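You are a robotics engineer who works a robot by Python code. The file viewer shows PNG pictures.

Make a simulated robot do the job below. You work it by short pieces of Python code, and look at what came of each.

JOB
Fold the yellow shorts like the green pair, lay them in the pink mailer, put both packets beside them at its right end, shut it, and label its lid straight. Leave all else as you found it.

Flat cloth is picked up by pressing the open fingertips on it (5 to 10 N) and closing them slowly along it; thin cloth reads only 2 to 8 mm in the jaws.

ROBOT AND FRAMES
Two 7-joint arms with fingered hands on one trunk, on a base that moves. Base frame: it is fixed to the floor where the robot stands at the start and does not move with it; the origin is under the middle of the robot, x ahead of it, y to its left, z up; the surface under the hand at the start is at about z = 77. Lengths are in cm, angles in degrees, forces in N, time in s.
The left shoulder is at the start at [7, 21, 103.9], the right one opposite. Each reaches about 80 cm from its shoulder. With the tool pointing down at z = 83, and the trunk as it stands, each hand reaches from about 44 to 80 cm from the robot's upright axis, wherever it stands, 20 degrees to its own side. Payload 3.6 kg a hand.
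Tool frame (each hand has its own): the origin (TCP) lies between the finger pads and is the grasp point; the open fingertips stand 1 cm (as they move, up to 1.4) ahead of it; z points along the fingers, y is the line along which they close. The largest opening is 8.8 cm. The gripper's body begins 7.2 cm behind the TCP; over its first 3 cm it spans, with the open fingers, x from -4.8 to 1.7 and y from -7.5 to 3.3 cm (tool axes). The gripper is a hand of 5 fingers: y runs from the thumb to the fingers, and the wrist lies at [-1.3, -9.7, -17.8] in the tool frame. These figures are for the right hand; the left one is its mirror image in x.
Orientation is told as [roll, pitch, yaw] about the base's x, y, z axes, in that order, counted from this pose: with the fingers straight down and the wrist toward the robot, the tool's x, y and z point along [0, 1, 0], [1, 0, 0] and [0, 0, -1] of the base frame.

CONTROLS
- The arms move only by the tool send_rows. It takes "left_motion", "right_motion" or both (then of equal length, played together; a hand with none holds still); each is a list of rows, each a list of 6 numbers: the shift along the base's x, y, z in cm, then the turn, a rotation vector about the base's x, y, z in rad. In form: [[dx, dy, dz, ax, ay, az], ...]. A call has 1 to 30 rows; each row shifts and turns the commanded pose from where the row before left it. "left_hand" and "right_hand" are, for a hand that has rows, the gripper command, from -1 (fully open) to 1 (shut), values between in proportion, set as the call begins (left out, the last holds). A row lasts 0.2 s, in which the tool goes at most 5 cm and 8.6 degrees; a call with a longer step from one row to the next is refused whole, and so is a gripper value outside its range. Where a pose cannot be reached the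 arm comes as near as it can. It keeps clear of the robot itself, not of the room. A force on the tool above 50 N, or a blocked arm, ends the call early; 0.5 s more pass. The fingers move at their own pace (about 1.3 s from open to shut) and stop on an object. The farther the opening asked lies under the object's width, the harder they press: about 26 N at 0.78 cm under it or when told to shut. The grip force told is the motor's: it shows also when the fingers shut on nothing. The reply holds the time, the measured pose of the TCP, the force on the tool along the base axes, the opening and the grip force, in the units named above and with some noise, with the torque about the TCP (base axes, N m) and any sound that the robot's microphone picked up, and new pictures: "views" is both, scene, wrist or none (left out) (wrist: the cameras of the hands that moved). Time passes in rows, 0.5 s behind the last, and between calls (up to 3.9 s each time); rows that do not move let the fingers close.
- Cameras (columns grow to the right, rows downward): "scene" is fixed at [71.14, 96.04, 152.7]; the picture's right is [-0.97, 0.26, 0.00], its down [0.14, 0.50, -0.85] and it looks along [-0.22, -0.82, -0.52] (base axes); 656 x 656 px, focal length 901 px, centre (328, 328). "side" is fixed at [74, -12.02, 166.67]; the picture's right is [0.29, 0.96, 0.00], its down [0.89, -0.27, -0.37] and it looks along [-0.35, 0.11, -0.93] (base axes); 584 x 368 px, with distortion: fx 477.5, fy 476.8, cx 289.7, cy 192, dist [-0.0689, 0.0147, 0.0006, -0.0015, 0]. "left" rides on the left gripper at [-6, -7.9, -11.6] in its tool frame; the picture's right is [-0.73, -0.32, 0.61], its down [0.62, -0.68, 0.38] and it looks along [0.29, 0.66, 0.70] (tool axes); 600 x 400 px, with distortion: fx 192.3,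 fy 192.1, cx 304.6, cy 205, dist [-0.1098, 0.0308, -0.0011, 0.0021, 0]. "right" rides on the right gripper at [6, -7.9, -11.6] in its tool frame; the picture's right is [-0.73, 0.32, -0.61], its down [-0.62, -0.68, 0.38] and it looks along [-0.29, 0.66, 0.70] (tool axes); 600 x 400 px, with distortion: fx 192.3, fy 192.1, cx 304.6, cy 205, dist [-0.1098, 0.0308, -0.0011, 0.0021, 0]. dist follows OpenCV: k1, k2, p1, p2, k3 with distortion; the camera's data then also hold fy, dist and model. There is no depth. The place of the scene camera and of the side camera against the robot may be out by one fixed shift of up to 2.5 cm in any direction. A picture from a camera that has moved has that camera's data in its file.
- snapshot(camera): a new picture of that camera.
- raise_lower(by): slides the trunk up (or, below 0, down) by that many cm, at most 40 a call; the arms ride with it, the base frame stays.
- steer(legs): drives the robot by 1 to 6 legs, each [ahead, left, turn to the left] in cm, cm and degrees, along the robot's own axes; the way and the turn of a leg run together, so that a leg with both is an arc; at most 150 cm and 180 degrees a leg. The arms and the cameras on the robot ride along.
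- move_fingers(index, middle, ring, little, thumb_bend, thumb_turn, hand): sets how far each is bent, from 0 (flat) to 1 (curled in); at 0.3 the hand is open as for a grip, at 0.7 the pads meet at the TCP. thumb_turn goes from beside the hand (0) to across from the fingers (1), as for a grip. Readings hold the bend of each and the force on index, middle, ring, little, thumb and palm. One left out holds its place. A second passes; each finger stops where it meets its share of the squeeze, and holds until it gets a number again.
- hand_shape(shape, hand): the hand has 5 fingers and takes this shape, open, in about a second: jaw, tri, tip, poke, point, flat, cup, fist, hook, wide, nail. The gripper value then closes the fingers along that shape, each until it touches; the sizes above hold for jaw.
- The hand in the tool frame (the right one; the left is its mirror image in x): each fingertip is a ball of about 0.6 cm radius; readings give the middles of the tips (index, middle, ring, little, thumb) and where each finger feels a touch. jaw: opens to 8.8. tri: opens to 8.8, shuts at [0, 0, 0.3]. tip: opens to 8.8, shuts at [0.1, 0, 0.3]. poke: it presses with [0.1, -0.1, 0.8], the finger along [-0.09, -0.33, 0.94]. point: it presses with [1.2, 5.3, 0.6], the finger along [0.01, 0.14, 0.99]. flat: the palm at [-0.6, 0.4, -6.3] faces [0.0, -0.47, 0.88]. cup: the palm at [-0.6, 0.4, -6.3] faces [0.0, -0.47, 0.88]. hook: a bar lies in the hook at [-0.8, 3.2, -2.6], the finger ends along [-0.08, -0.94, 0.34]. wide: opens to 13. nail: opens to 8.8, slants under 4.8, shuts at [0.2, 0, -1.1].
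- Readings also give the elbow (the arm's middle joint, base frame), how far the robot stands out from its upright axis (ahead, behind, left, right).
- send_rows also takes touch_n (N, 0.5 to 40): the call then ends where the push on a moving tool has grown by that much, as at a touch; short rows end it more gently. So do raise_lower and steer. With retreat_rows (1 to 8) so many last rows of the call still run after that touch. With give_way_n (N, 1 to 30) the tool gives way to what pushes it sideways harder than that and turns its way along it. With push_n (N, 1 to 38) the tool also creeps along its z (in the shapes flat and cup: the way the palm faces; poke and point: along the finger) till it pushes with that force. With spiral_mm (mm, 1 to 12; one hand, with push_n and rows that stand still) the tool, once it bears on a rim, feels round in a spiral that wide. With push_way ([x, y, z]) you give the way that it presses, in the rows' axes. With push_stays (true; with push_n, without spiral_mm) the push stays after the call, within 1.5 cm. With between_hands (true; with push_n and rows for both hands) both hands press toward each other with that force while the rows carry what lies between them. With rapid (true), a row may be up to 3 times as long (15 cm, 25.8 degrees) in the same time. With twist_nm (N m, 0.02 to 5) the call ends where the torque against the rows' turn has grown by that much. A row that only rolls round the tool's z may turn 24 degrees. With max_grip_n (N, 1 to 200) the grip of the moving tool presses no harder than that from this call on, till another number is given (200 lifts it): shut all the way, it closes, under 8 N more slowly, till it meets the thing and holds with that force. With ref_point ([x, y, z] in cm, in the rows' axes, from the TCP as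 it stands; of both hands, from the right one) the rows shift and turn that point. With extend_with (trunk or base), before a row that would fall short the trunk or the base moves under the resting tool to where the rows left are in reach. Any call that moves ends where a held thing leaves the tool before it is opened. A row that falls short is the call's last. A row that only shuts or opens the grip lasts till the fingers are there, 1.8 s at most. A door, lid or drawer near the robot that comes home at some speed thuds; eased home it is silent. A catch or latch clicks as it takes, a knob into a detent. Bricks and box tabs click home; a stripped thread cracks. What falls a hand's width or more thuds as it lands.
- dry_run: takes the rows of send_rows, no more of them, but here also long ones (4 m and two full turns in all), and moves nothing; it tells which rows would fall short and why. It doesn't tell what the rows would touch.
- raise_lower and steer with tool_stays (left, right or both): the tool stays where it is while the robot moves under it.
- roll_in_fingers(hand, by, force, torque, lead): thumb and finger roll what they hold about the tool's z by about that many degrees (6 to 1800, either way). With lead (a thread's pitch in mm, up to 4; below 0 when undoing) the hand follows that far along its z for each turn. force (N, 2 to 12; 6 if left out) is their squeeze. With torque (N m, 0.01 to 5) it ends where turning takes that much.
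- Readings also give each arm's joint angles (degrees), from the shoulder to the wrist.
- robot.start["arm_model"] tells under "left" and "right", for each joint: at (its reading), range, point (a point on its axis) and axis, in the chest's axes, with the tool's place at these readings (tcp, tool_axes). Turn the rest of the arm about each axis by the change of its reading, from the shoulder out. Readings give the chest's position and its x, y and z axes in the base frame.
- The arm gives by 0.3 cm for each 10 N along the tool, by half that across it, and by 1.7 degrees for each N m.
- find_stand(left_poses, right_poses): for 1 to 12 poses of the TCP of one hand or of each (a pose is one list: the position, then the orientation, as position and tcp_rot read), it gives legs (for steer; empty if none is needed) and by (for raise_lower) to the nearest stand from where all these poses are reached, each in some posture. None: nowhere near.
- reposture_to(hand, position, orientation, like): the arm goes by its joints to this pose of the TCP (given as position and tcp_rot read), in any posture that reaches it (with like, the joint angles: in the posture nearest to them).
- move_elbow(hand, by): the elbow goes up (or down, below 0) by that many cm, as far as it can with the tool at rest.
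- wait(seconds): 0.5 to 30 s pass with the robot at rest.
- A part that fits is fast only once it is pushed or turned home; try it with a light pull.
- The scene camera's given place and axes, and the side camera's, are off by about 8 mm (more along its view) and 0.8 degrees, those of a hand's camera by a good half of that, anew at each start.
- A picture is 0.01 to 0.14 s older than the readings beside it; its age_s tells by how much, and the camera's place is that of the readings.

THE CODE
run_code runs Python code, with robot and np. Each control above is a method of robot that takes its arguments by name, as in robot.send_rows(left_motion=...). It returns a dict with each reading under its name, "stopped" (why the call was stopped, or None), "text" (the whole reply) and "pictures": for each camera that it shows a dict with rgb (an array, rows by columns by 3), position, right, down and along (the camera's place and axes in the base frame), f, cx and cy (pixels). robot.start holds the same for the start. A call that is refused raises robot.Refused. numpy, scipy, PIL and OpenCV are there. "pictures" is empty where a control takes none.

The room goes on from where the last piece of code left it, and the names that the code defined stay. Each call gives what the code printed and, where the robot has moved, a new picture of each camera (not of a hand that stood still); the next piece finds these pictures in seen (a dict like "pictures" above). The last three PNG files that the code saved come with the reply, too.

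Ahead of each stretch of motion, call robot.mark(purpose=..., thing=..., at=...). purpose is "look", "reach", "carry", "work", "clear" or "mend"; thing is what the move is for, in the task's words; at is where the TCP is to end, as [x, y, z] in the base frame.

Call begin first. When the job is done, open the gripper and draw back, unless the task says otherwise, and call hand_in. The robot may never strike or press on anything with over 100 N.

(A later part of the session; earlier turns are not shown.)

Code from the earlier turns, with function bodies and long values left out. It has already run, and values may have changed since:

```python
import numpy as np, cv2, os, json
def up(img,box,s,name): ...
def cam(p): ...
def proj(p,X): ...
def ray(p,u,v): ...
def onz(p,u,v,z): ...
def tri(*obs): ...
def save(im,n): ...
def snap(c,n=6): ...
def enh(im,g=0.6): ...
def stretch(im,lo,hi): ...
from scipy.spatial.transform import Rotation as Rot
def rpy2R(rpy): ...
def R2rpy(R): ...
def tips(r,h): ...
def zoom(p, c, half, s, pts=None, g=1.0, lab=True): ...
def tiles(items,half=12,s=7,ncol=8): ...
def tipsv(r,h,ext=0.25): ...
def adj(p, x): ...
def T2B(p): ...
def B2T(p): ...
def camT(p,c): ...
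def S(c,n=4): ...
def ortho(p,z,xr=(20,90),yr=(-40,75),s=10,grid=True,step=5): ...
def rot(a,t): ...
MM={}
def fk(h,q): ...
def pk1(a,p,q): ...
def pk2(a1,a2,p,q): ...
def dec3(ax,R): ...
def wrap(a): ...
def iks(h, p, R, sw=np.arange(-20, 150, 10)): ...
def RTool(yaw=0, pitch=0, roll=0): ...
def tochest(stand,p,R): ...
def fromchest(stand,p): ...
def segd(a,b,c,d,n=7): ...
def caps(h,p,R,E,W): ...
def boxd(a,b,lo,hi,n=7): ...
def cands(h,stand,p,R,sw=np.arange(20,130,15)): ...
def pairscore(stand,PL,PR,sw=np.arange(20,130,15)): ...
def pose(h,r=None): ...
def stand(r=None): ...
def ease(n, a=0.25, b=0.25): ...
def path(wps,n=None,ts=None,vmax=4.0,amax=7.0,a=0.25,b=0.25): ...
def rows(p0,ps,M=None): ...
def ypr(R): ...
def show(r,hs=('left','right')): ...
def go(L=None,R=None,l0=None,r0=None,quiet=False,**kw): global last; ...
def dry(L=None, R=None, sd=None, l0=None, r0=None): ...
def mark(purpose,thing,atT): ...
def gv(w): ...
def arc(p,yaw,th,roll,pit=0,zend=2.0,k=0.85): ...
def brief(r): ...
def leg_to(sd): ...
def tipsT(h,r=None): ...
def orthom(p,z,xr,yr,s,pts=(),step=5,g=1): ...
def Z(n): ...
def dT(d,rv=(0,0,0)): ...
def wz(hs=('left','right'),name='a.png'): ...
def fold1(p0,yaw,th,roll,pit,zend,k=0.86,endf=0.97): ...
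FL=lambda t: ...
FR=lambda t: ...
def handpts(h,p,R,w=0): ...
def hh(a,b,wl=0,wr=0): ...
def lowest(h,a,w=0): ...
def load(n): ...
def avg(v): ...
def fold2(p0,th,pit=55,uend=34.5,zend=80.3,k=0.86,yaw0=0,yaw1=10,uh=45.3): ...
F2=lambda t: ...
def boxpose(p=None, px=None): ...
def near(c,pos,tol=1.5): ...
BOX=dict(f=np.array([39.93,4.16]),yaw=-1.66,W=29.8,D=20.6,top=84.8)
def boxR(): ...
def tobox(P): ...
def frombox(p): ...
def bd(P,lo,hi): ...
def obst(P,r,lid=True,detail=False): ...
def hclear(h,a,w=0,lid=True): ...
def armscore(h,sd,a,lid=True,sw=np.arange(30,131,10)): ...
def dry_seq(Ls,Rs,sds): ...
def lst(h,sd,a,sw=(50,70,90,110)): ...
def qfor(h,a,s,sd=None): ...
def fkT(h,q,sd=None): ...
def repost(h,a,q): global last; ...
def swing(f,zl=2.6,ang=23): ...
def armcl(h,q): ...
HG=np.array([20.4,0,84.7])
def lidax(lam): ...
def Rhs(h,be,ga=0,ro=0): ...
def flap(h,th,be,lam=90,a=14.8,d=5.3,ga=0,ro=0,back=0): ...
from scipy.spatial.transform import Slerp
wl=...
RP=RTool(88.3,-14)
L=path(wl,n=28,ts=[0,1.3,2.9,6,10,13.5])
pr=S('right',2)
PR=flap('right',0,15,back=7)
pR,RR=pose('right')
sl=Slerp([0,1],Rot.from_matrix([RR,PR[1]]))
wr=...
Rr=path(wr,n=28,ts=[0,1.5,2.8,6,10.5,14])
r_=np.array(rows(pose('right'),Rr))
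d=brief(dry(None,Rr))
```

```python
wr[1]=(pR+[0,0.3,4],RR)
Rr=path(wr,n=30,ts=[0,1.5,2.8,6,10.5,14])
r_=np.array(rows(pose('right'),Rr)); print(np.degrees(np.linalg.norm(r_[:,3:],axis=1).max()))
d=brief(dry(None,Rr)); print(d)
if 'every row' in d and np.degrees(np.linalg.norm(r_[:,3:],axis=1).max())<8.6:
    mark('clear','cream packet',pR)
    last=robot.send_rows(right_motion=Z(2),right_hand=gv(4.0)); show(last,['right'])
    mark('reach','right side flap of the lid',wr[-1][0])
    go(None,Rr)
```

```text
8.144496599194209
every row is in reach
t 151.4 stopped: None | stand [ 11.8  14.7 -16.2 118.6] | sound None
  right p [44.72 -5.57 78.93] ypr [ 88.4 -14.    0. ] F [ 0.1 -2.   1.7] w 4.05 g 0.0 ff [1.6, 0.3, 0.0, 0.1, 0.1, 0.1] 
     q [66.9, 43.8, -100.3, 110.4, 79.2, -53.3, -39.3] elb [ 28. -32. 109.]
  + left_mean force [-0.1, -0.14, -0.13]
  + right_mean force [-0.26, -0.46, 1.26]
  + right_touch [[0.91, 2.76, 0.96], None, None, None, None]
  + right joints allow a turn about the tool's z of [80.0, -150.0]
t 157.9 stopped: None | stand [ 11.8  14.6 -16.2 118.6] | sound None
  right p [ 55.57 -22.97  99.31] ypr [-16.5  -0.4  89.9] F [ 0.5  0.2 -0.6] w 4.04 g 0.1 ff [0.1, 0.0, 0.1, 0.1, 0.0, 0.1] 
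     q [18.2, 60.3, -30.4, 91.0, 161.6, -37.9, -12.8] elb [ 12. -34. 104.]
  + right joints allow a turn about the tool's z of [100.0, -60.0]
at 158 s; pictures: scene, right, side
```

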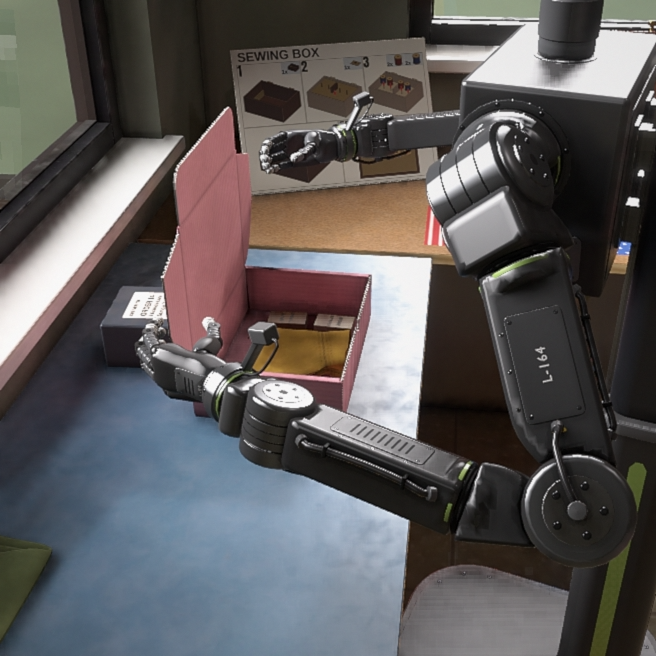

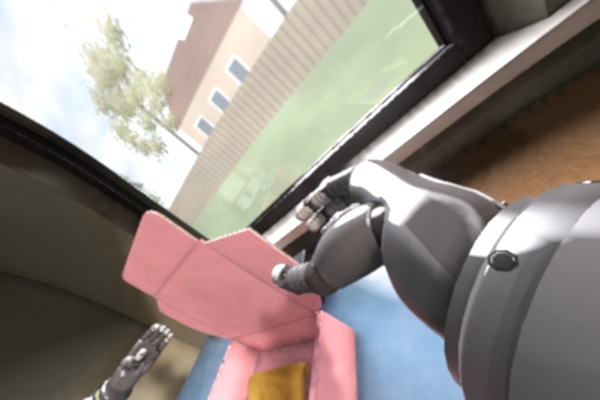

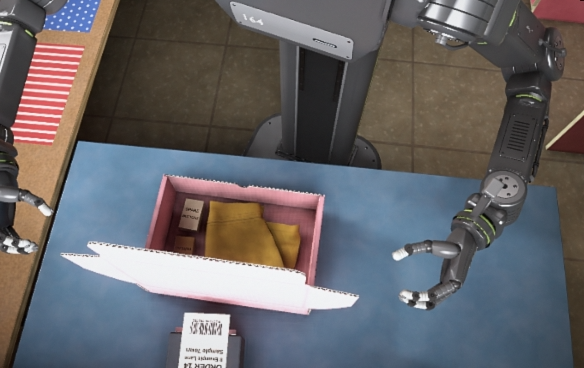

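```python
ps=S('side',4); pc=S('scene',4); pl=S('left',3); pr=S('right',3)
print(MM['right']['rg'])
save(zoom(ps,(235,240),(110,80),5,g=1.3),'a.png')
save(zoom(pc,(290,330),(100,80),5,g=1.3),'b.png')
def lidpts(lam=90,thl=0,thr=0,ph=0):
    ea,en=lidax(lam); P=[]
    for s,th in ((1,thl),(-1,thr)):
        t=np.radians(th); dd=np.array([0,s*np.cos(t),0])+np.sin(t)*en
        P+=[HG+[0,s*13.6,0],HG+20.15*ea+[0,s*13.6,0]]
        P+=[HG+a*ea+[0,s*13.6,0]+d*dd for a,d in ((3,3.7),(6.5,5.7),(10,6.7),(16.7,7))]
        f=np.radians(ph); P+=[HG+20.15*ea+[0,s*12,0]+7.3*(np.cos(f)*ea+np.sin(f)*en)]
    return [frombox(p) for p in P]
def boxpts(): return [frombox([x,y,84.8]) for x in (0,20.6) for y in (-14.9,14.9)]
save(zoom(ps,(210,250),(170,90),3,pts=lidpts()+boxpts()),'c.png')
```

```text
[[ -66.  170.]
 [ -23.  147.]
 [-147.  147.]
 [   2.  144.]
 [-164.  164.]
 [ -81.   81.]
 [-172.  172.]]
at 158 s; pictures: a.png, b.png, c.png
```

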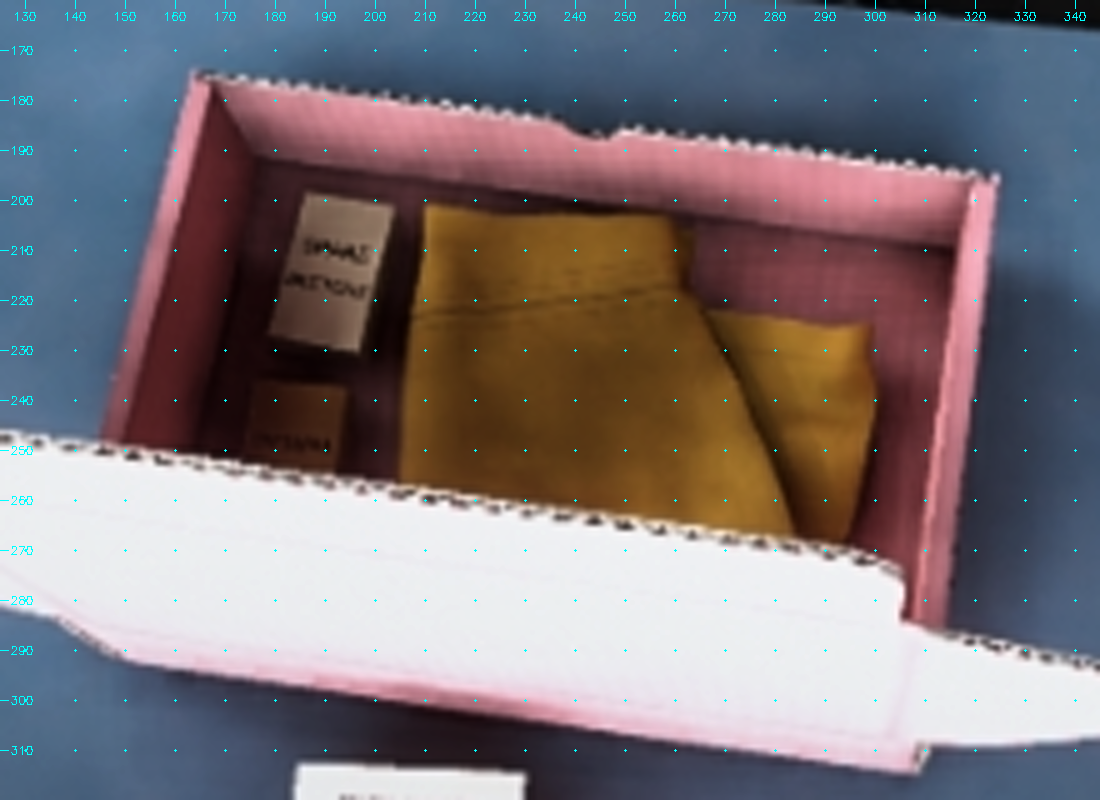

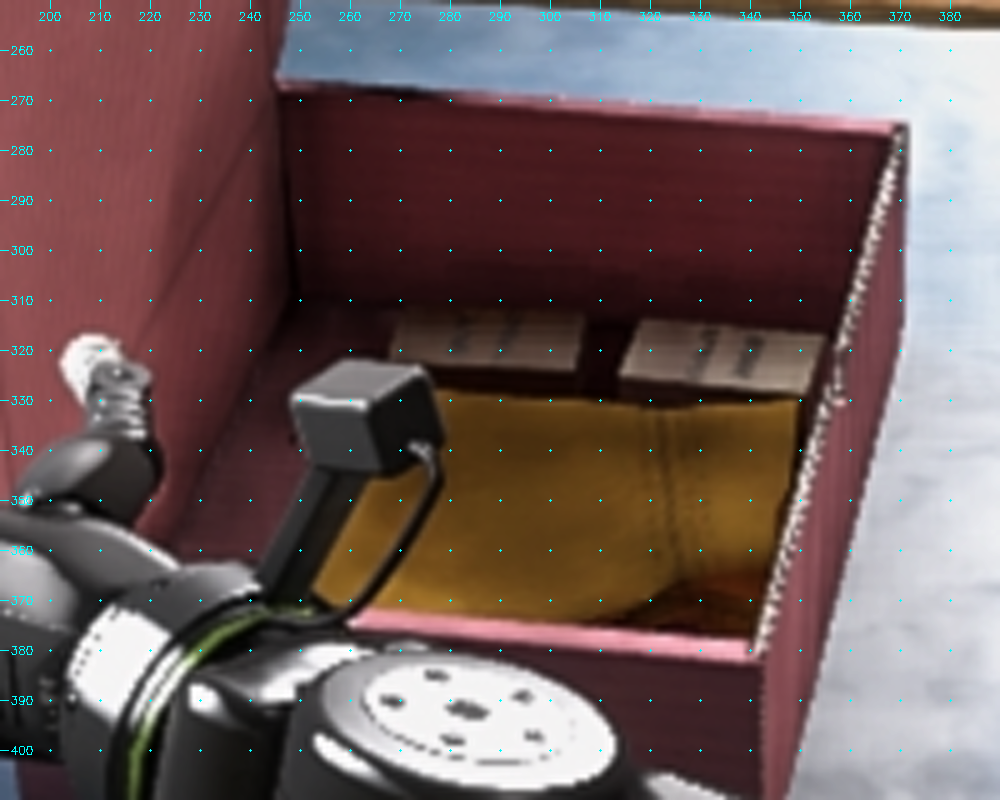

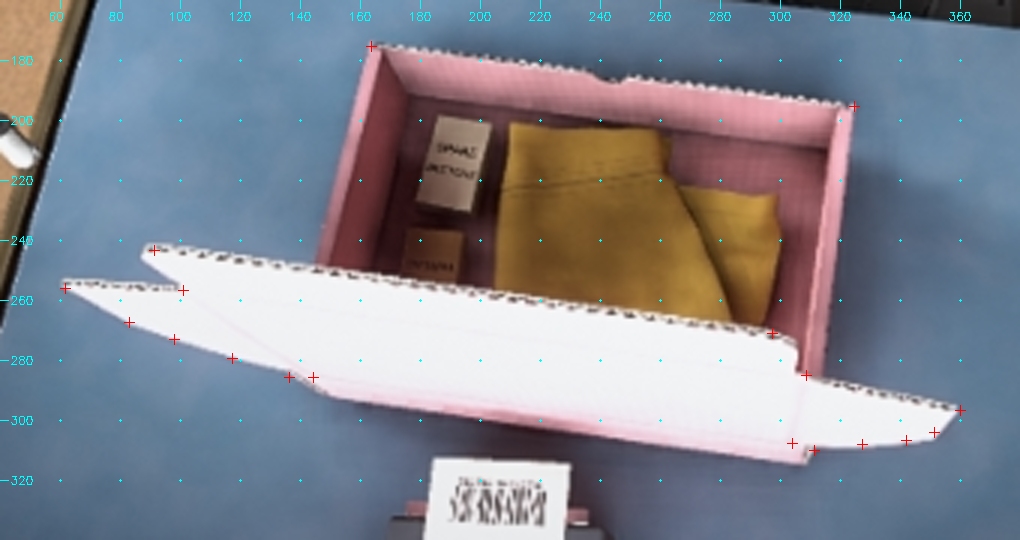

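```python
SD=(-5,5.5,-1.66,118.6); s0=stand()
sds=[tuple(np.array(s0)+(np.array(SD)-np.array(s0))*t) for t in np.linspace(0,1,7)[1:]]
def fseq(h):
    K=[dict(th=0,be=15,back=3),dict(th=0,be=20),dict(th=15,be=35),dict(th=40,be=50),dict(th=70,be=62),dict(th=95,be=68),dict(th=120,be=72),dict(th=100,be=68,lam=80),dict(th=97,be=65,lam=65),dict(th=95,be=65,lam=52),dict(th=95,be=65,lam=42)]
    return [flap(h,**k) for k in K]
Ls=[pose('left')]*6+fseq('left'); Rs=[pose('right')]*6+fseq('right')
print(dry_seq(Ls,Rs,sds+[SD]*11))
print(leg_to(SD[:3]))
for s in sds: print([ (s_, np.round(q).astype(int).tolist()) for sc,s_,q,cp in cands('right',s,*pose('right'),[30,60])])
print([hh(a,b) for a,b in zip(fseq('left'),fseq('right'))])
print([hclear('left',a,0,lid=False) for a in fseq('left')])
```

```text
every row is in reach
[-15.041329888676136, -11.526014835633926, 14.34]
[(30, [11, 29, 8, 90, 108, -59, 18]), (60, [13, 50, -15, 90, 139, -40, 2])]
[(30, [13, 29, 6, 89, 107, -56, 18]), (60, [15, 50, -17, 89, 139, -38, 2])]
[(30, [14, 29, 5, 87, 106, -53, 18]), (60, [17, 49, -19, 87, 140, -35, 2])]
[(30, [16, 30, 4, 85, 106, -51, 18]), (60, [20, 49, -21, 85, 141, -33, 1])]
[(30, [18, 30, 3, 82, 106, -48, 18]), (60, [22, 49, -23, 82, 142, -32, 0])]
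[(30, [20, 30, 2, 79, 106, -46, 17]), (60, [25, 48, -25, 79, 143, -30, -1])]
[41.8, 35.9, 35.2, 32.6, 21.1, 12.2, 5.0, 11.3, 14.0, 14.4, 14.4]
[(12.7, 'back'), (11.3, 'back'), (11.2, 'lw'), (10.6, 'front'), (9.5, 'lw'), (9.3, 'lw'), (9.3, 'front'), (8.2, 'front'), (6.0, 'front'), (3.8, 'lw'), (1.4, 'lw')]
at 158 s; pictures: scene, side
```

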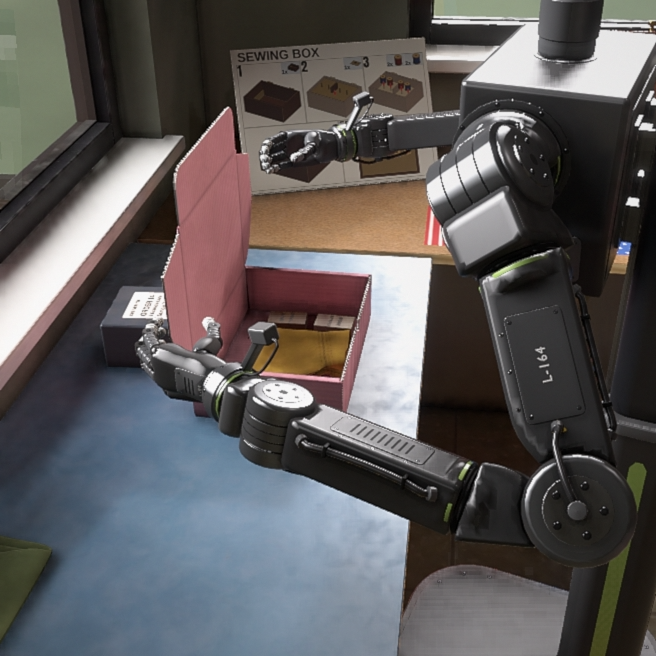

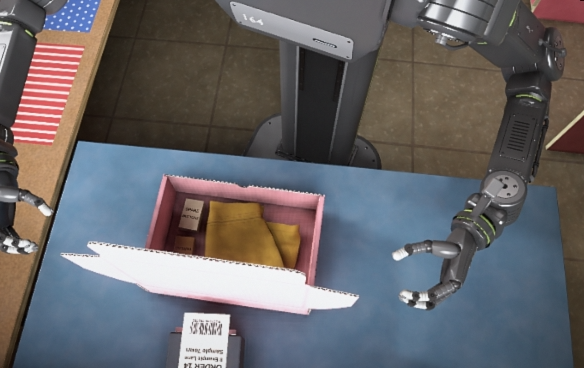

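```python
mark('reach','side flaps of the lid',pose('right')[0])
last=robot.steer(legs=[leg_to(SD[:3])],tool_stays='both'); show(last,['left','right'])
```

```text
t 162.5 stopped: None | stand [ -5.1   6.1  -2.1 118.6] | sound None
  left p [56.67 30.63 99.33] ypr [ 13.   -0.3 -89.8] F [-0.9 -0.2 -0.2] w 4.23 g 0.1 ff [0.0, 0.1, 0.1, 0.0, 0.0, 0.0] 
     q [18.7, 36.6, -5.0, 81.4, 115.8, -40.0, 13.9] elb [14. 45. 96.]
  right p [ 55.16 -22.93  99.41] ypr [-16.7  -0.5  90. ] F [-0.8 -0.2  0.4] w 4.04 g 0.1 ff [0.0, 0.1, 0.0, 0.0, 0.1, 0.1] 
     q [27.7, 52.5, -32.4, 80.0, 155.8, -28.0, -8.9] elb [ 12. -39. 102.]
at 162 s; pictures: scene, right, side
```

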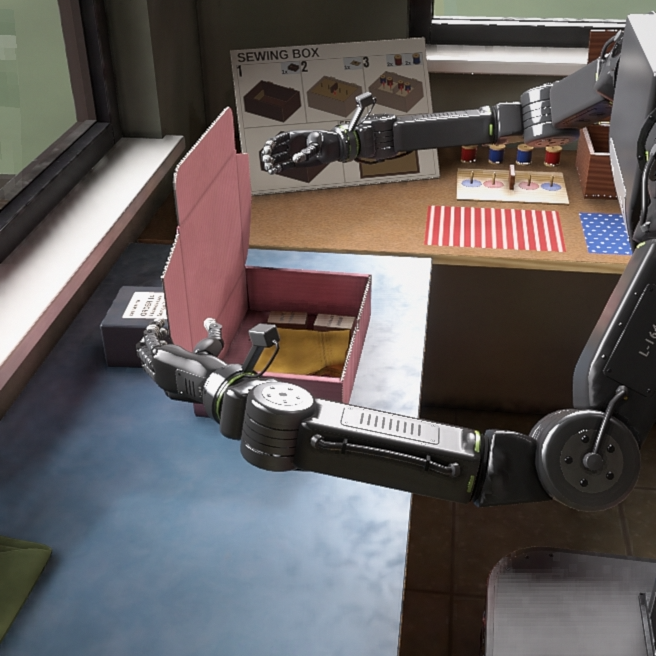

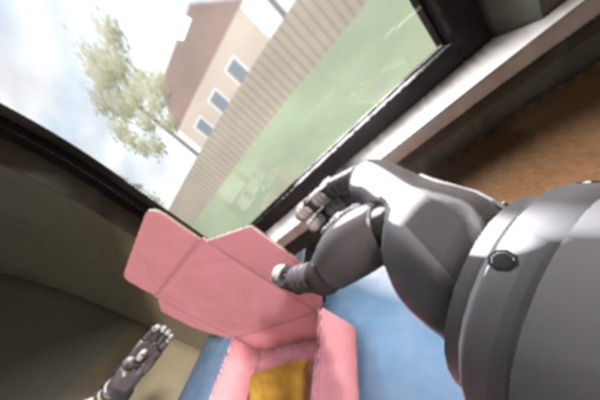

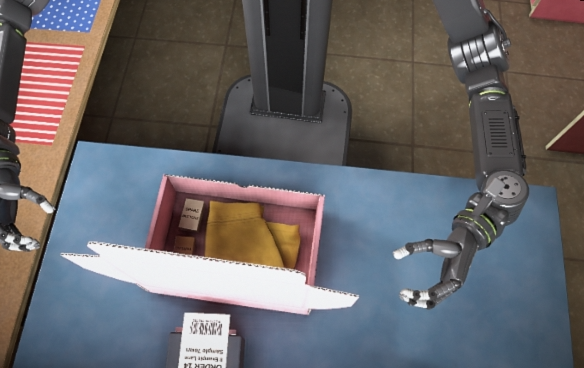

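```python
ps=S('side',3); pl=S('left',3); pr=S('right',3)
save(zoom(pl,(380,280),(140,110),4,pts=lidpts()+boxpts()+list(tipsT('left'))),'a.png')
save(zoom(pr,(240,280),(140,110),4,pts=lidpts()+boxpts()+list(tipsT('right'))),'b.png')
save(zoom(ps,(230,250),(230,90),2,pts=lidpts()+boxpts()+list(tipsT('right'))+list(tipsT('left'))),'c.png')
```

```text
at 162 s; pictures: a.png, b.png, c.png
```

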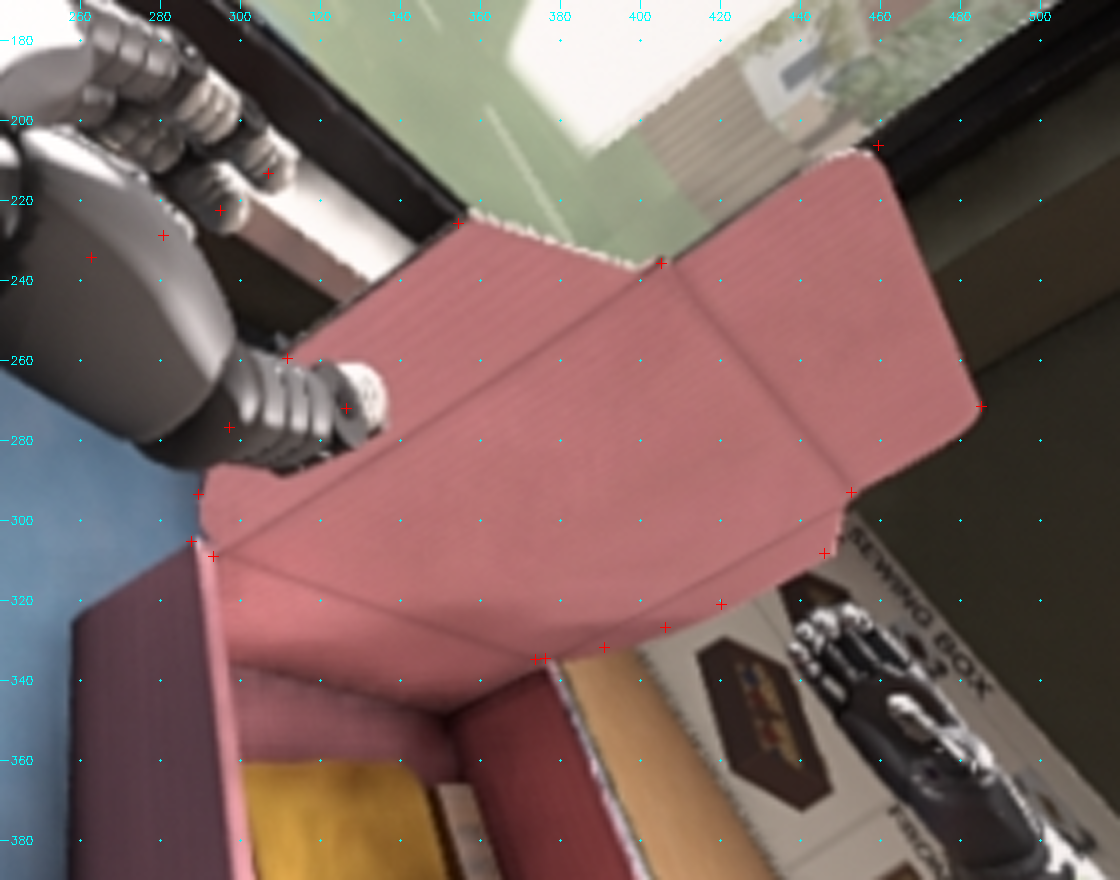

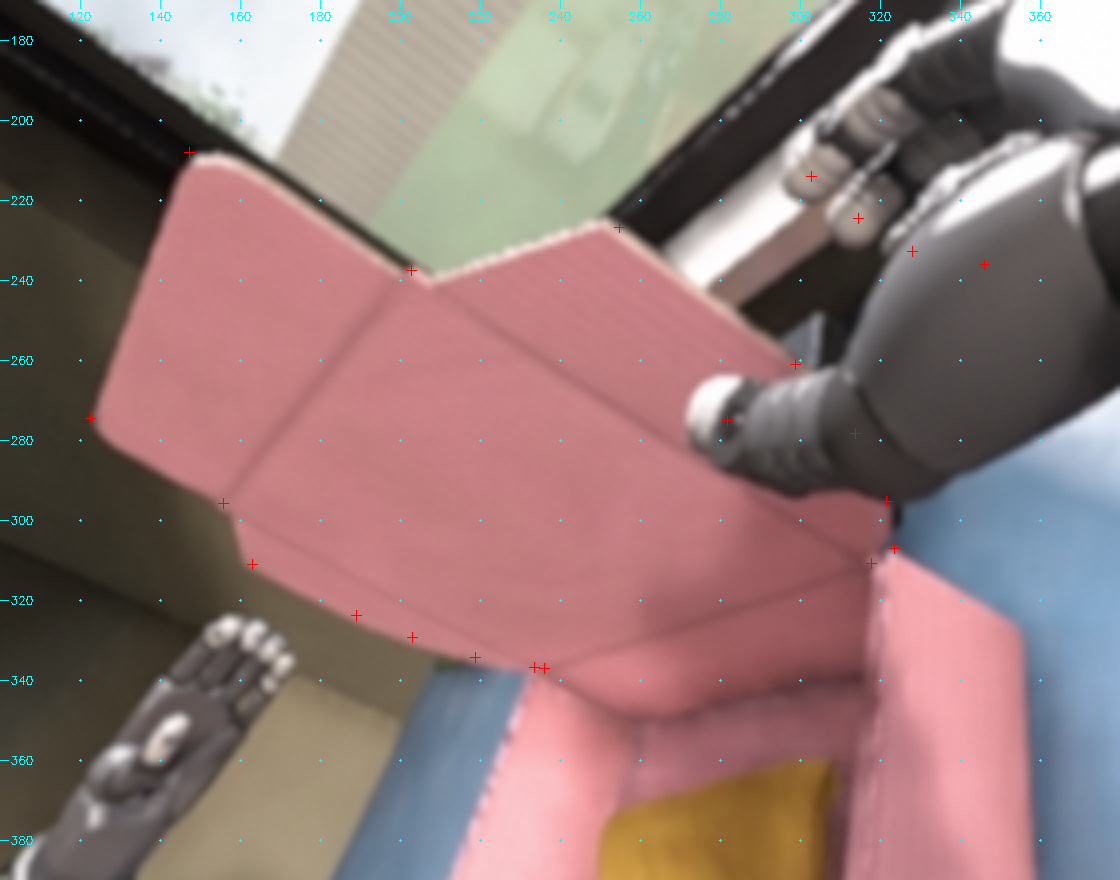

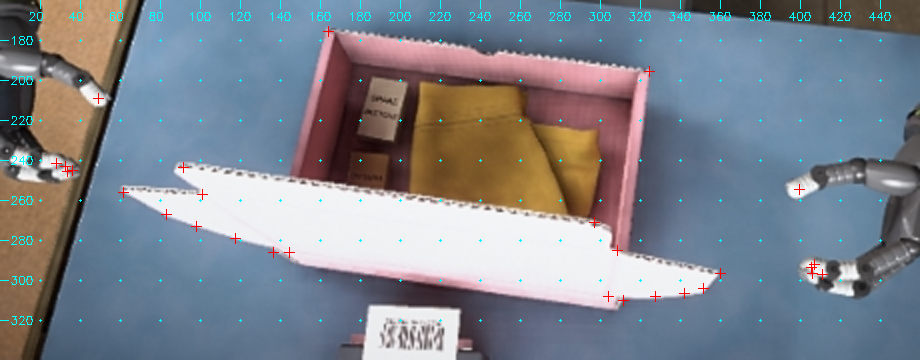

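```python
def flap(h,th,be,lam=90,a=14.8,d=5.3,ga=0,ro=0,back=0,yo=0.3):
    s=1 if h=='left' else -1; ea,en=lidax(lam); t=np.radians(th)
    p=HG+a*ea+np.array([0,s*(13.6+d*np.cos(t)),0])+d*np.sin(t)*en
    R=Rhs(h,be,ga,ro); p=p-R@np.array([0,-yo,0.3+back])
    return frombox(p),boxR()@R
PP={}
for h in ('left','right'):
    PP[h]=path([pose(h),flap(h,0,18,back=3.2,yo=0.8),flap(h,0,22,d=5.2)],n=8)
    print([hclear(h,a,4.1) for a in PP[h]])
d=brief(dry(PP['left'],PP['right'])); print(d)
if 'every row' in d:
    mark('reach','side flaps of the lid',PP['right'][-1][0])
    go(PP['left'],PP['right'])
```

```text
[(5.7, 'flaps'), (4.9, 'flaps'), (3.9, 'flaps'), (2.9, 'flaps'), (2.0, 'flaps'), (1.6, 'flaps'), (1.4, 'flaps'), (1.4, 'flaps')]
[(5.5, 'flaps'), (4.6, 'flaps'), (3.7, 'flaps'), (2.8, 'flaps'), (1.9, 'flaps'), (1.6, 'flaps'), (1.4, 'flaps'), (1.4, 'flaps')]
every row is in reach
t 164.6 stopped: None | stand [ -5.1   6.1  -2.1 118.6] | sound None
  left p [61.19 22.86 99.54] ypr [ 20.   -0.  -89.9] F [-0.3 -0.  -0.3] w 4.23 g 0.2 ff [0.0, 0.0, 0.1, 0.1, 0.0, 0.0] 
     q [25.6, 31.6, -18.3, 83.3, 99.9, -21.1, 27.9] elb [17. 41. 96.]
  right p [ 59.93 -15.77  99.65] ypr [-23.6  -0.1  90.1] F [ 0.2 -0.1  0.5] w 4.04 g 0.1 ff [0.0, 0.0, 0.1, 0.0, 0.0, 0.0] 
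     q [32.9, 42.2, -36.8, 82.5, 137.0, -10.9, 4.1] elb [ 15. -35. 100.]
  + left joints allow a turn about the tool's z of [0.0, 0.0]
  + right joints allow a turn about the tool's z of [120.0, -70.0]
at 165 s; pictures: scene, right, left, side
```

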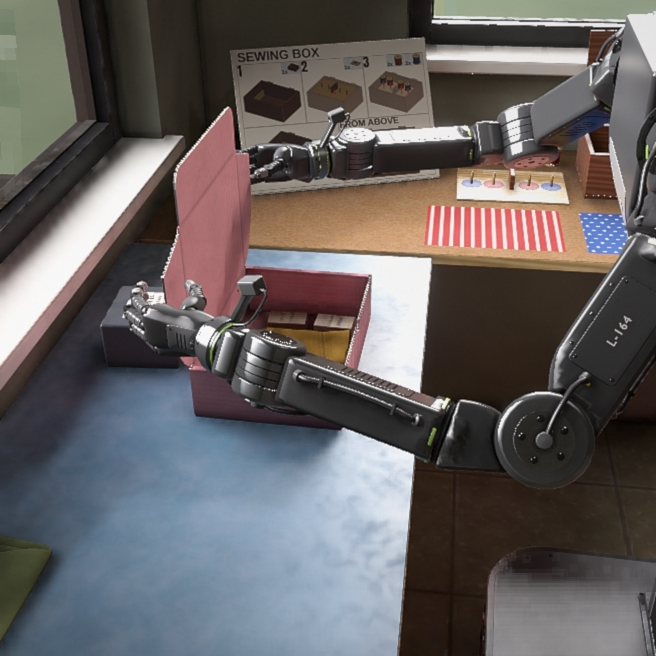

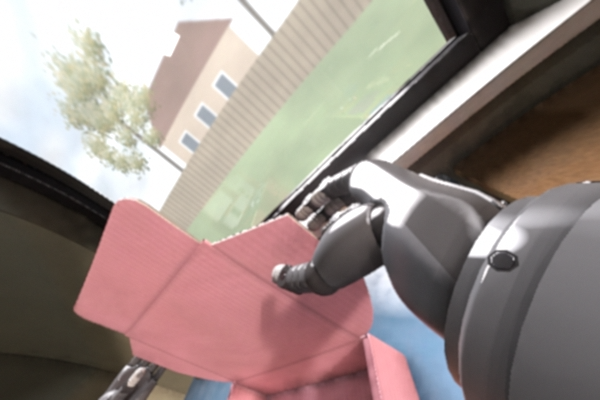

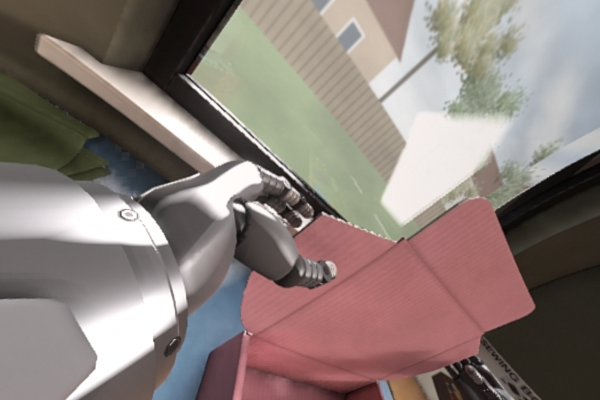

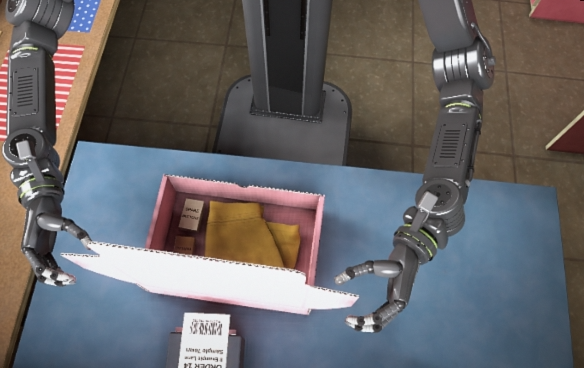

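```python
mark('work','side flaps of the lid',pose('right')[0])
last=robot.send_rows(left_motion=Z(1),right_motion=Z(1),left_hand=1,right_hand=1,max_grip_n=4); show(last,['left','right'])
print(last['left_fingertips'],last['right_fingertips'])
```

```text
t 166.9 stopped: None | stand [ -5.1   6.1  -2.1 118.6] | sound None
  left p [61.18 22.87 99.54] ypr [ 20.1   0.1 -89.8] F [-0.4 -0.2 -0.1] w 0.17 g 4.3 ff [1.7, 0.0, 1.1, 2.2, 4.9, 0.0] 
     q [25.5, 31.5, -18.1, 83.3, 100.1, -21.3, 27.5] elb [17. 41. 96.]
  right p [ 59.95 -15.8   99.65] ypr [-23.6  -0.   90.1] F [ 1.1 -0.3  0.2] w 0.01 g 4.4 ff [1.7, 1.1, 1.8, 1.0, 5.2, 0.0] 
     q [32.8, 42.1, -36.5, 82.4, 137.0, -11.1, 3.8] elb [ 15. -35. 100.]
  + left_mean force [0.21, 0.18, -0.07]
  + left_touch [[-0.51, -0.26, 0.25], None, [2.32, -0.31, -0.07], [3.58, -0.07, -1.0], [0.0, -0.69, 0.44]]
  + right_mean force [-0.09, -0.15, 0.23]
  + right_touch [[0.4, -0.03, 0.25], [-0.91, -0.11, 0.27], [-2.32, -0.01, 0.07], [-3.62, 0.29, -1.07], [0.05, -0.38, 0.46]]
  + left joints allow a turn about the tool's z of [0.0, 0.0]
  + right joints allow a turn about the tool's z of [120.0, -70.0]
[[-0.41, 0.26, 0.31], [0.92, 0.4, 0.18], [2.31, 0.18, 0.07], [3.63, 0.29, -0.94], [-0.05, -1.1, 0.37]] [[0.53, 0.47, 0.4], [-1.01, 0.43, 0.41], [-2.27, 0.37, 0.07], [-3.62, 0.71, -0.99], [0.08, -0.78, 0.32]]
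at 167 s; pictures: scene, right, left, side
```

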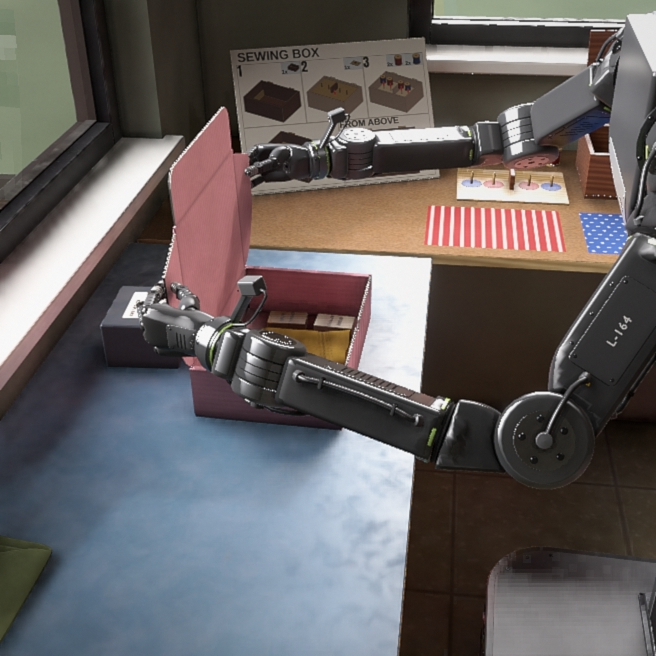

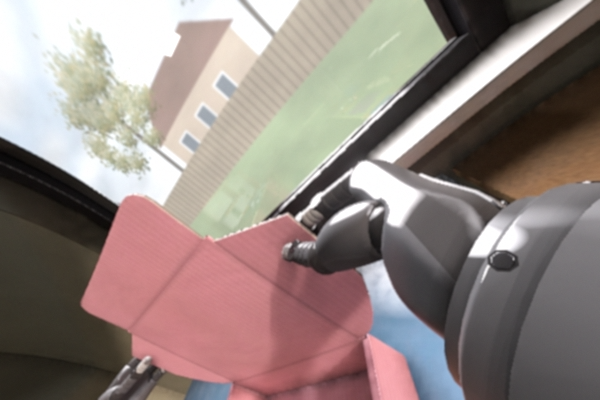

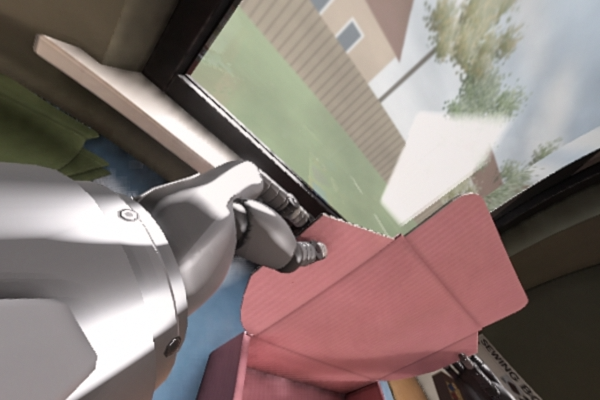

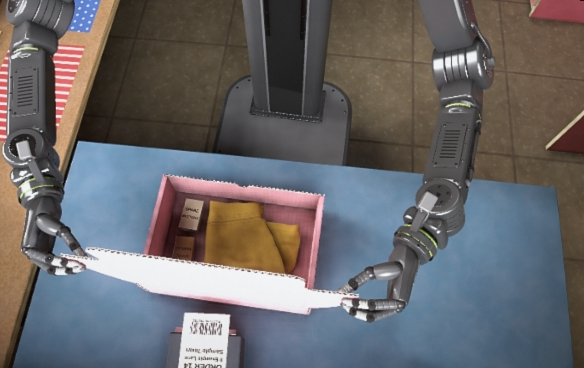

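```python
def betaof(th): return float(np.interp(th,[5,25,50,75,103,120],[22,38,54,65,72,72]))
def fpath(h,ths,lams=None,**k):
    lams=lams if lams is not None else [90]*len(ths)
    return [flap(h,t,betaof(t),lam=l,d=5.2,**k) for t,l in zip(ths,lams)]
ths=5+57*np.array(ease(10,0.25,0.15))
L=fpath('left',ths); Rr=fpath('right',ths)
d=brief(dry(L,Rr)); print(d)
if 'every row' in d:
    mark('work','side flaps of the lid',Rr[-1][0])
    go(L,Rr)
```

```text
every row is in reach
t 170.0 stopped: None | stand [ -5.1   6.   -2.1 118.8] | sound None
  left p [55.87 20.11 99.51] ypr [ 57.6   0.4 -90.2] F [-1.7  3.7  4.2] w 0.11 g 4.3 ff [3.0, 0.3, 3.6, 0.0, 3.7, 0.0] 
     q [31.0, 40.5, -55.1, 109.6, 139.6, 60.6, -4.2] elb [17. 44. 98.]
  right p [ 55.04 -12.67  99.52] ypr [-61.    0.4  90. ] F [ 0.6 -3.4  2.8] w 0.01 g 4.0 ff [1.8, 2.6, 2.7, 0.0, 4.0, 0.0] 
     q [27.7, 38.8, -50.0, 109.0, 139.4, 56.8, -7.3] elb [ 14. -33.  97.]
  + left_touch [[-0.51, -0.08, 0.32], None, [2.4, -0.19, 0.08], None, [0.05, -0.42, 0.16]]
  + right_touch [[0.49, -0.01, 0.44], [-0.92, 0.01, 0.32], [-2.4, -0.05, 0.17], None, [0.07, -0.29, 0.3]]
  + left joints allow a turn about the tool's z of [250.0, -20.0]
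  + right joints allow a turn about the tool's z of [20.0, -250.0]
at 170 s; pictures: scene, right, left, side
```

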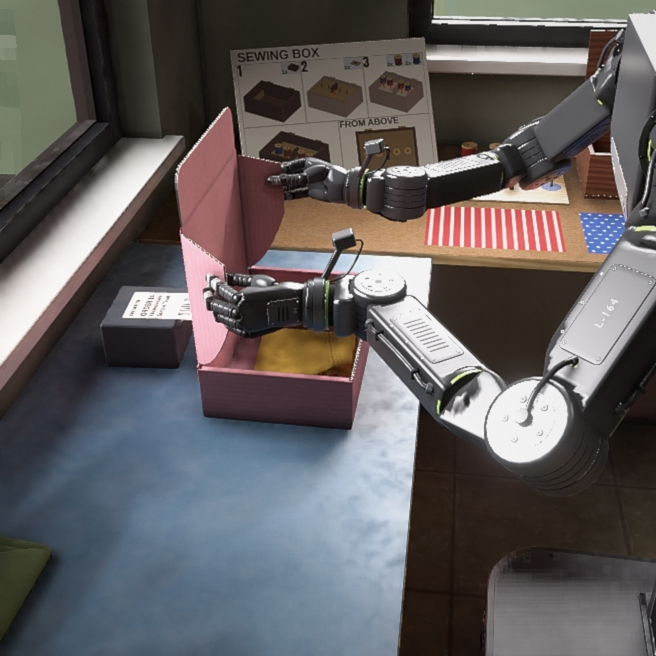

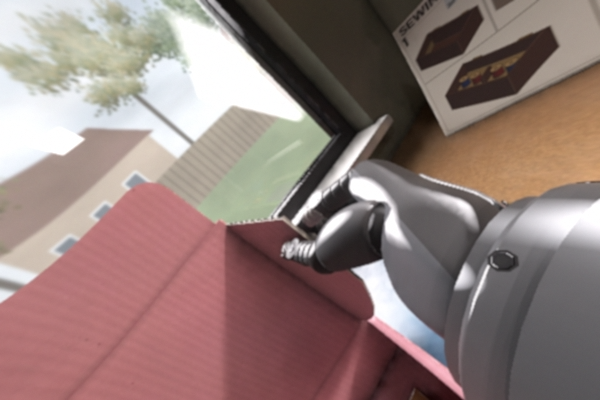

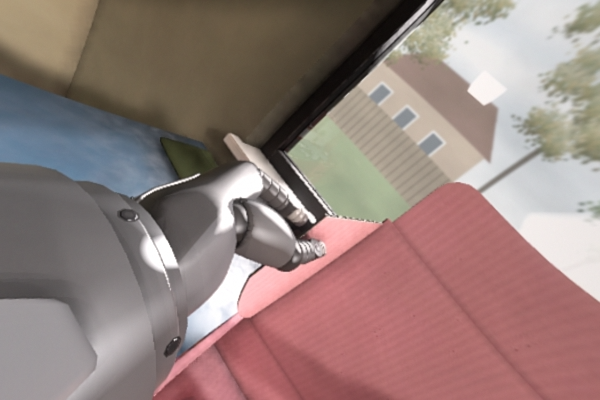

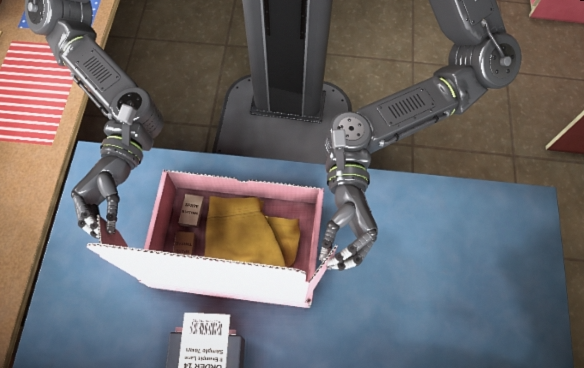

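```python
ps=S('side',4); pc=S('scene',4)
save(zoom(ps,(220,240),(150,80),4,pts=lidpts(90,60,60)+boxpts()+list(tipsT('right'))+list(tipsT('left'))),'a.png')
save(zoom(pc,(270,270),(110,170),3,pts=lidpts(90,60,60)+boxpts()),'b.png')
```

```text
at 170 s; pictures: a.png, b.png
```

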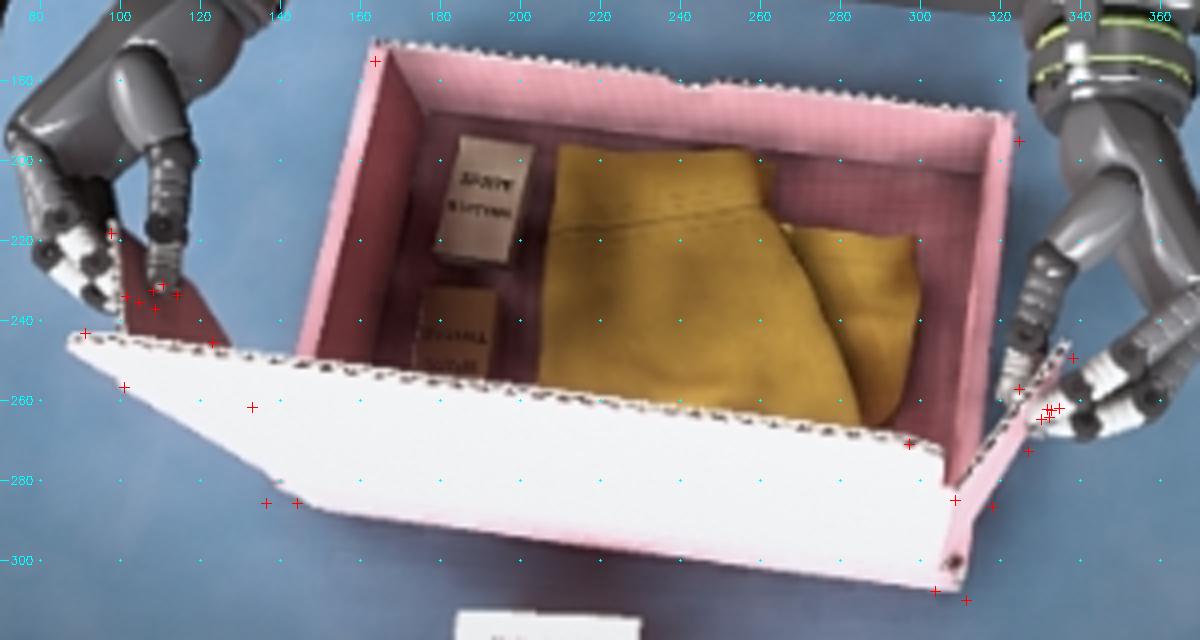

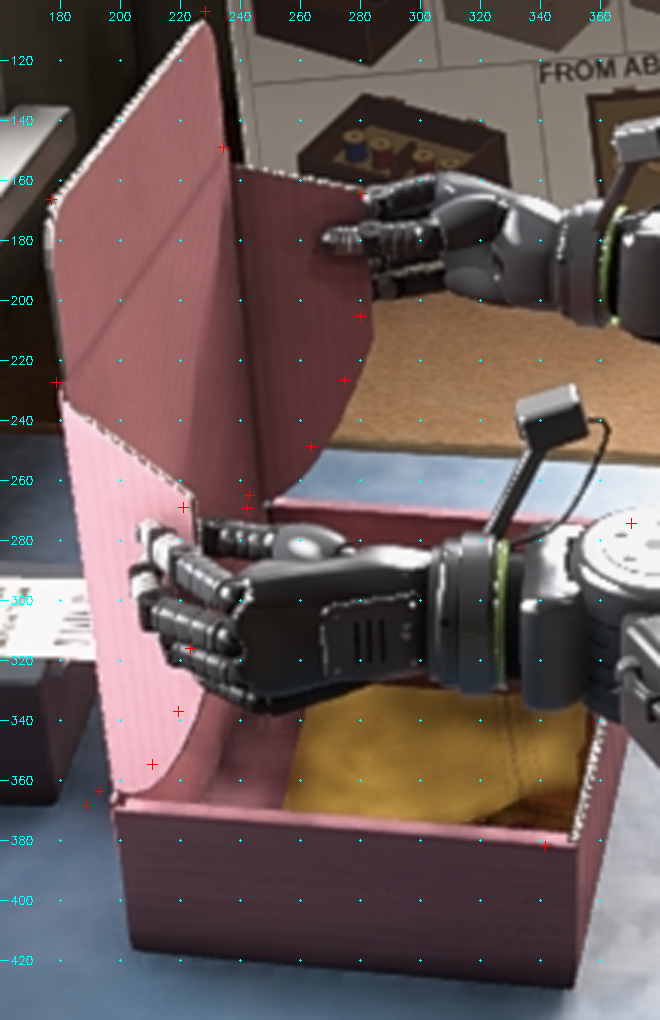

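```python
from scipy.optimize import least_squares
ST=dict(u=39,v=4.1,yaw=-1,lam=92,thl=60,thr=60,ph=0)
def mpt(st,name):
    ea,en=lidax(st['lam']); s=1 if name[0]=='L' else -1; k=name[1:]
    t=np.radians(st['thl' if s>0 else 'thr']); dd=np.array([0,s*np.cos(t),0])+np.sin(t)*en; f=np.radians(st['ph']); ff=np.cos(f)*ea+np.sin(f)*en
    p={'F':np.array([0,s*14.9,84.8]),'B':np.array([20.6,s*14.9,84.8]),'Fb':np.array([0,s*14.9,76.9]),'Bb':np.array([20.6,s*14.9,76.9]),'C':HG+20.15*ea+[0,s*13.5,0],'T':HG+16.9*ea+[0,s*13.6,0]+7*dd,'E':HG+20.15*ea+[0,s*12.6,0]+7.1*ff}[k]
    return Rot.from_euler('z',st['yaw'],degrees=True).as_matrix()@p+[st['u'],st['v'],0]
def fitst(obs,free):
    def res(x):
        st=dict(ST); st.update(zip(free,x)); return np.concatenate([proj(c,[mpt(st,n)])[0]-px for c,n,px in obs])
    r=least_squares(res,[ST[k] for k in free]); ST.update(zip(free,[round(float(x),2) for x in r.x])); print(ST); print(np.round(r.fun.reshape(-1,2),1).tolist())
    BOX['f']=np.array([ST['u'],ST['v']]); BOX['yaw']=ST['yaw']
fitst([(ps,'LF',(323.5,188.3)),(ps,'RF',(163.5,170.3)),(ps,'LC',(307,281)),(ps,'LT',(336.5,245.5)),(ps,'RT',(98,215.5)),(pc,'LT',(225,266)),(pc,'LC',(181,231)),(pc,'RC',(238,153)),(pc,'RT',(281,163)),(pc,'LF',(350,381.5)),(pc,'LB',(198,368))],['u','v','yaw','lam','thl','thr'])
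def inflap(h,P):
    s=1 if h=='left' else -1; ea,en=lidax(ST['lam']); q=tobox(P)-HG-[0,s*13.6,0]
    return np.round(np.c_[q@ea,np.hypot(q[:,1],q@en),np.degrees(np.arctan2(q@en,s*q[:,1]))],1)
for h in ('left','right'):
    p,R_=pose(h); print(h,inflap(h,np.r_[[p+R_@[0,-.3,.3]],tipsT(h)]).tolist())
```

```text
{'u': 38.87, 'v': 3.98, 'yaw': -1.22, 'lam': 92.24, 'thl': 60.45, 'thr': 61.44, 'ph': 0}
[[0.7, 0.9], [0.3, 0.3], [0.9, 1.1], [1.3, -0.8], [-0.3, -0.6], [0.6, -0.3], [1.1, -3.8], [-2.5, -3.9], [1.4, -1.0], [0.7, 0.5], [-0.8, 0.9]]
left [[14.7, 4.9, 59.6], [15.1, 4.9, 53.1], [13.8, 5.0, 51.3], [12.3, 5.1, 54.4], [11.0, 6.1, 53.2], [14.7, 5.0, 67.1]]
right [[14.7, 4.9, 62.2], [15.1, 4.8, 53.1], [13.8, 4.9, 53.9], [12.2, 5.1, 54.3], [11.1, 6.2, 54.0], [14.7, 4.9, 68.2]]
at 170 s; pictures: none, as the robot has not moved
```

```python
def fp2(h,ths,lams,bes,a=14.7,d=4.9): return [flap(h,t,b,lam=l,a=a,d=d) for t,l,b in zip(ths,lams,bes)]
s=np.array(ease(13,0.25,0.2))
ths=np.interp(s,[0,0.6,1],[61,102,103]); lams=np.interp(s,[0,0.3,0.6,1],[92.2,88,80,66]); bes=np.interp(s,[0,0.6,1],[59.3,71,71])
L=fp2('left',ths,lams,bes); Rr=fp2('right',ths,lams,bes)
print(L[0][0]-pose('left')[0],Rr[0][0]-pose('right')[0],[hh(a,b) for a,b in zip(L,Rr)])
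L2=fp2('left',[100,97,96],[58,50,43],[70,69,68]); R2=fp2('right',[100,97,96],[58,50,43],[70,69,68])
d=brief(dry(L+L2,Rr+R2)); print(d)
if 'every row' in d:
    mark('work','side flaps and lid',Rr[-1][0])
    go(L,Rr,max_grip_n=3)
```

```text
[-0.22056668 -0.2154689   0.02542501] [-0.08608196  0.03337905  0.01542501] [24.1, 22.9, 20.9, 18.5, 16.1, 13.7, 11.3, 9.6, 9.5, 9.5, 9.4, 9.4, 9.4]
every row is in reach
t 173.2 stopped: None | stand [ -5.1   6.1  -2.1 118.7] | sound None
  left p [49.11 16.53 96.22] ypr [ 70.2  -0.3 -89.7] F [2.  3.8 2.1] w 0.03 g 3.6 ff [5.9, 1.1, 1.5, 0.1, 4.6, 0.1] 
     q [10.4, 20.5, -43.9, 113.1, 118.7, 69.8, -16.2] elb [10. 35. 90.]
  right p [48.52 -9.19 96.12] ypr [-72.5  -0.2  90.1] F [-1.5 -3.4  3.2] w 0.01 g 2.4 ff [3.5, 3.3, 2.0, 0.1, 5.9, 0.1] 
     q [9.6, 22.1, -42.1, 113.5, 120.1, 66.1, -15.5] elb [  8. -25.  90.]
  + left_touch [[-0.65, 0.23, 0.53], [0.8, 0.22, 0.73], [2.36, -0.16, 0.24], None, [-0.06, -1.07, -1.04]]
  + right_touch [[0.6, 0.23, 0.59], [-0.79, 0.35, 0.9], [-2.34, 0.0, 0.29], None, [-0.02, -1.02, -1.2]]
  + left joints allow a turn about the tool's z of [300.0, -60.0]
  + right joints allow a turn about the tool's z of [50.0, -310.0]
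at 173 s; pictures: scene, right, left, side
```

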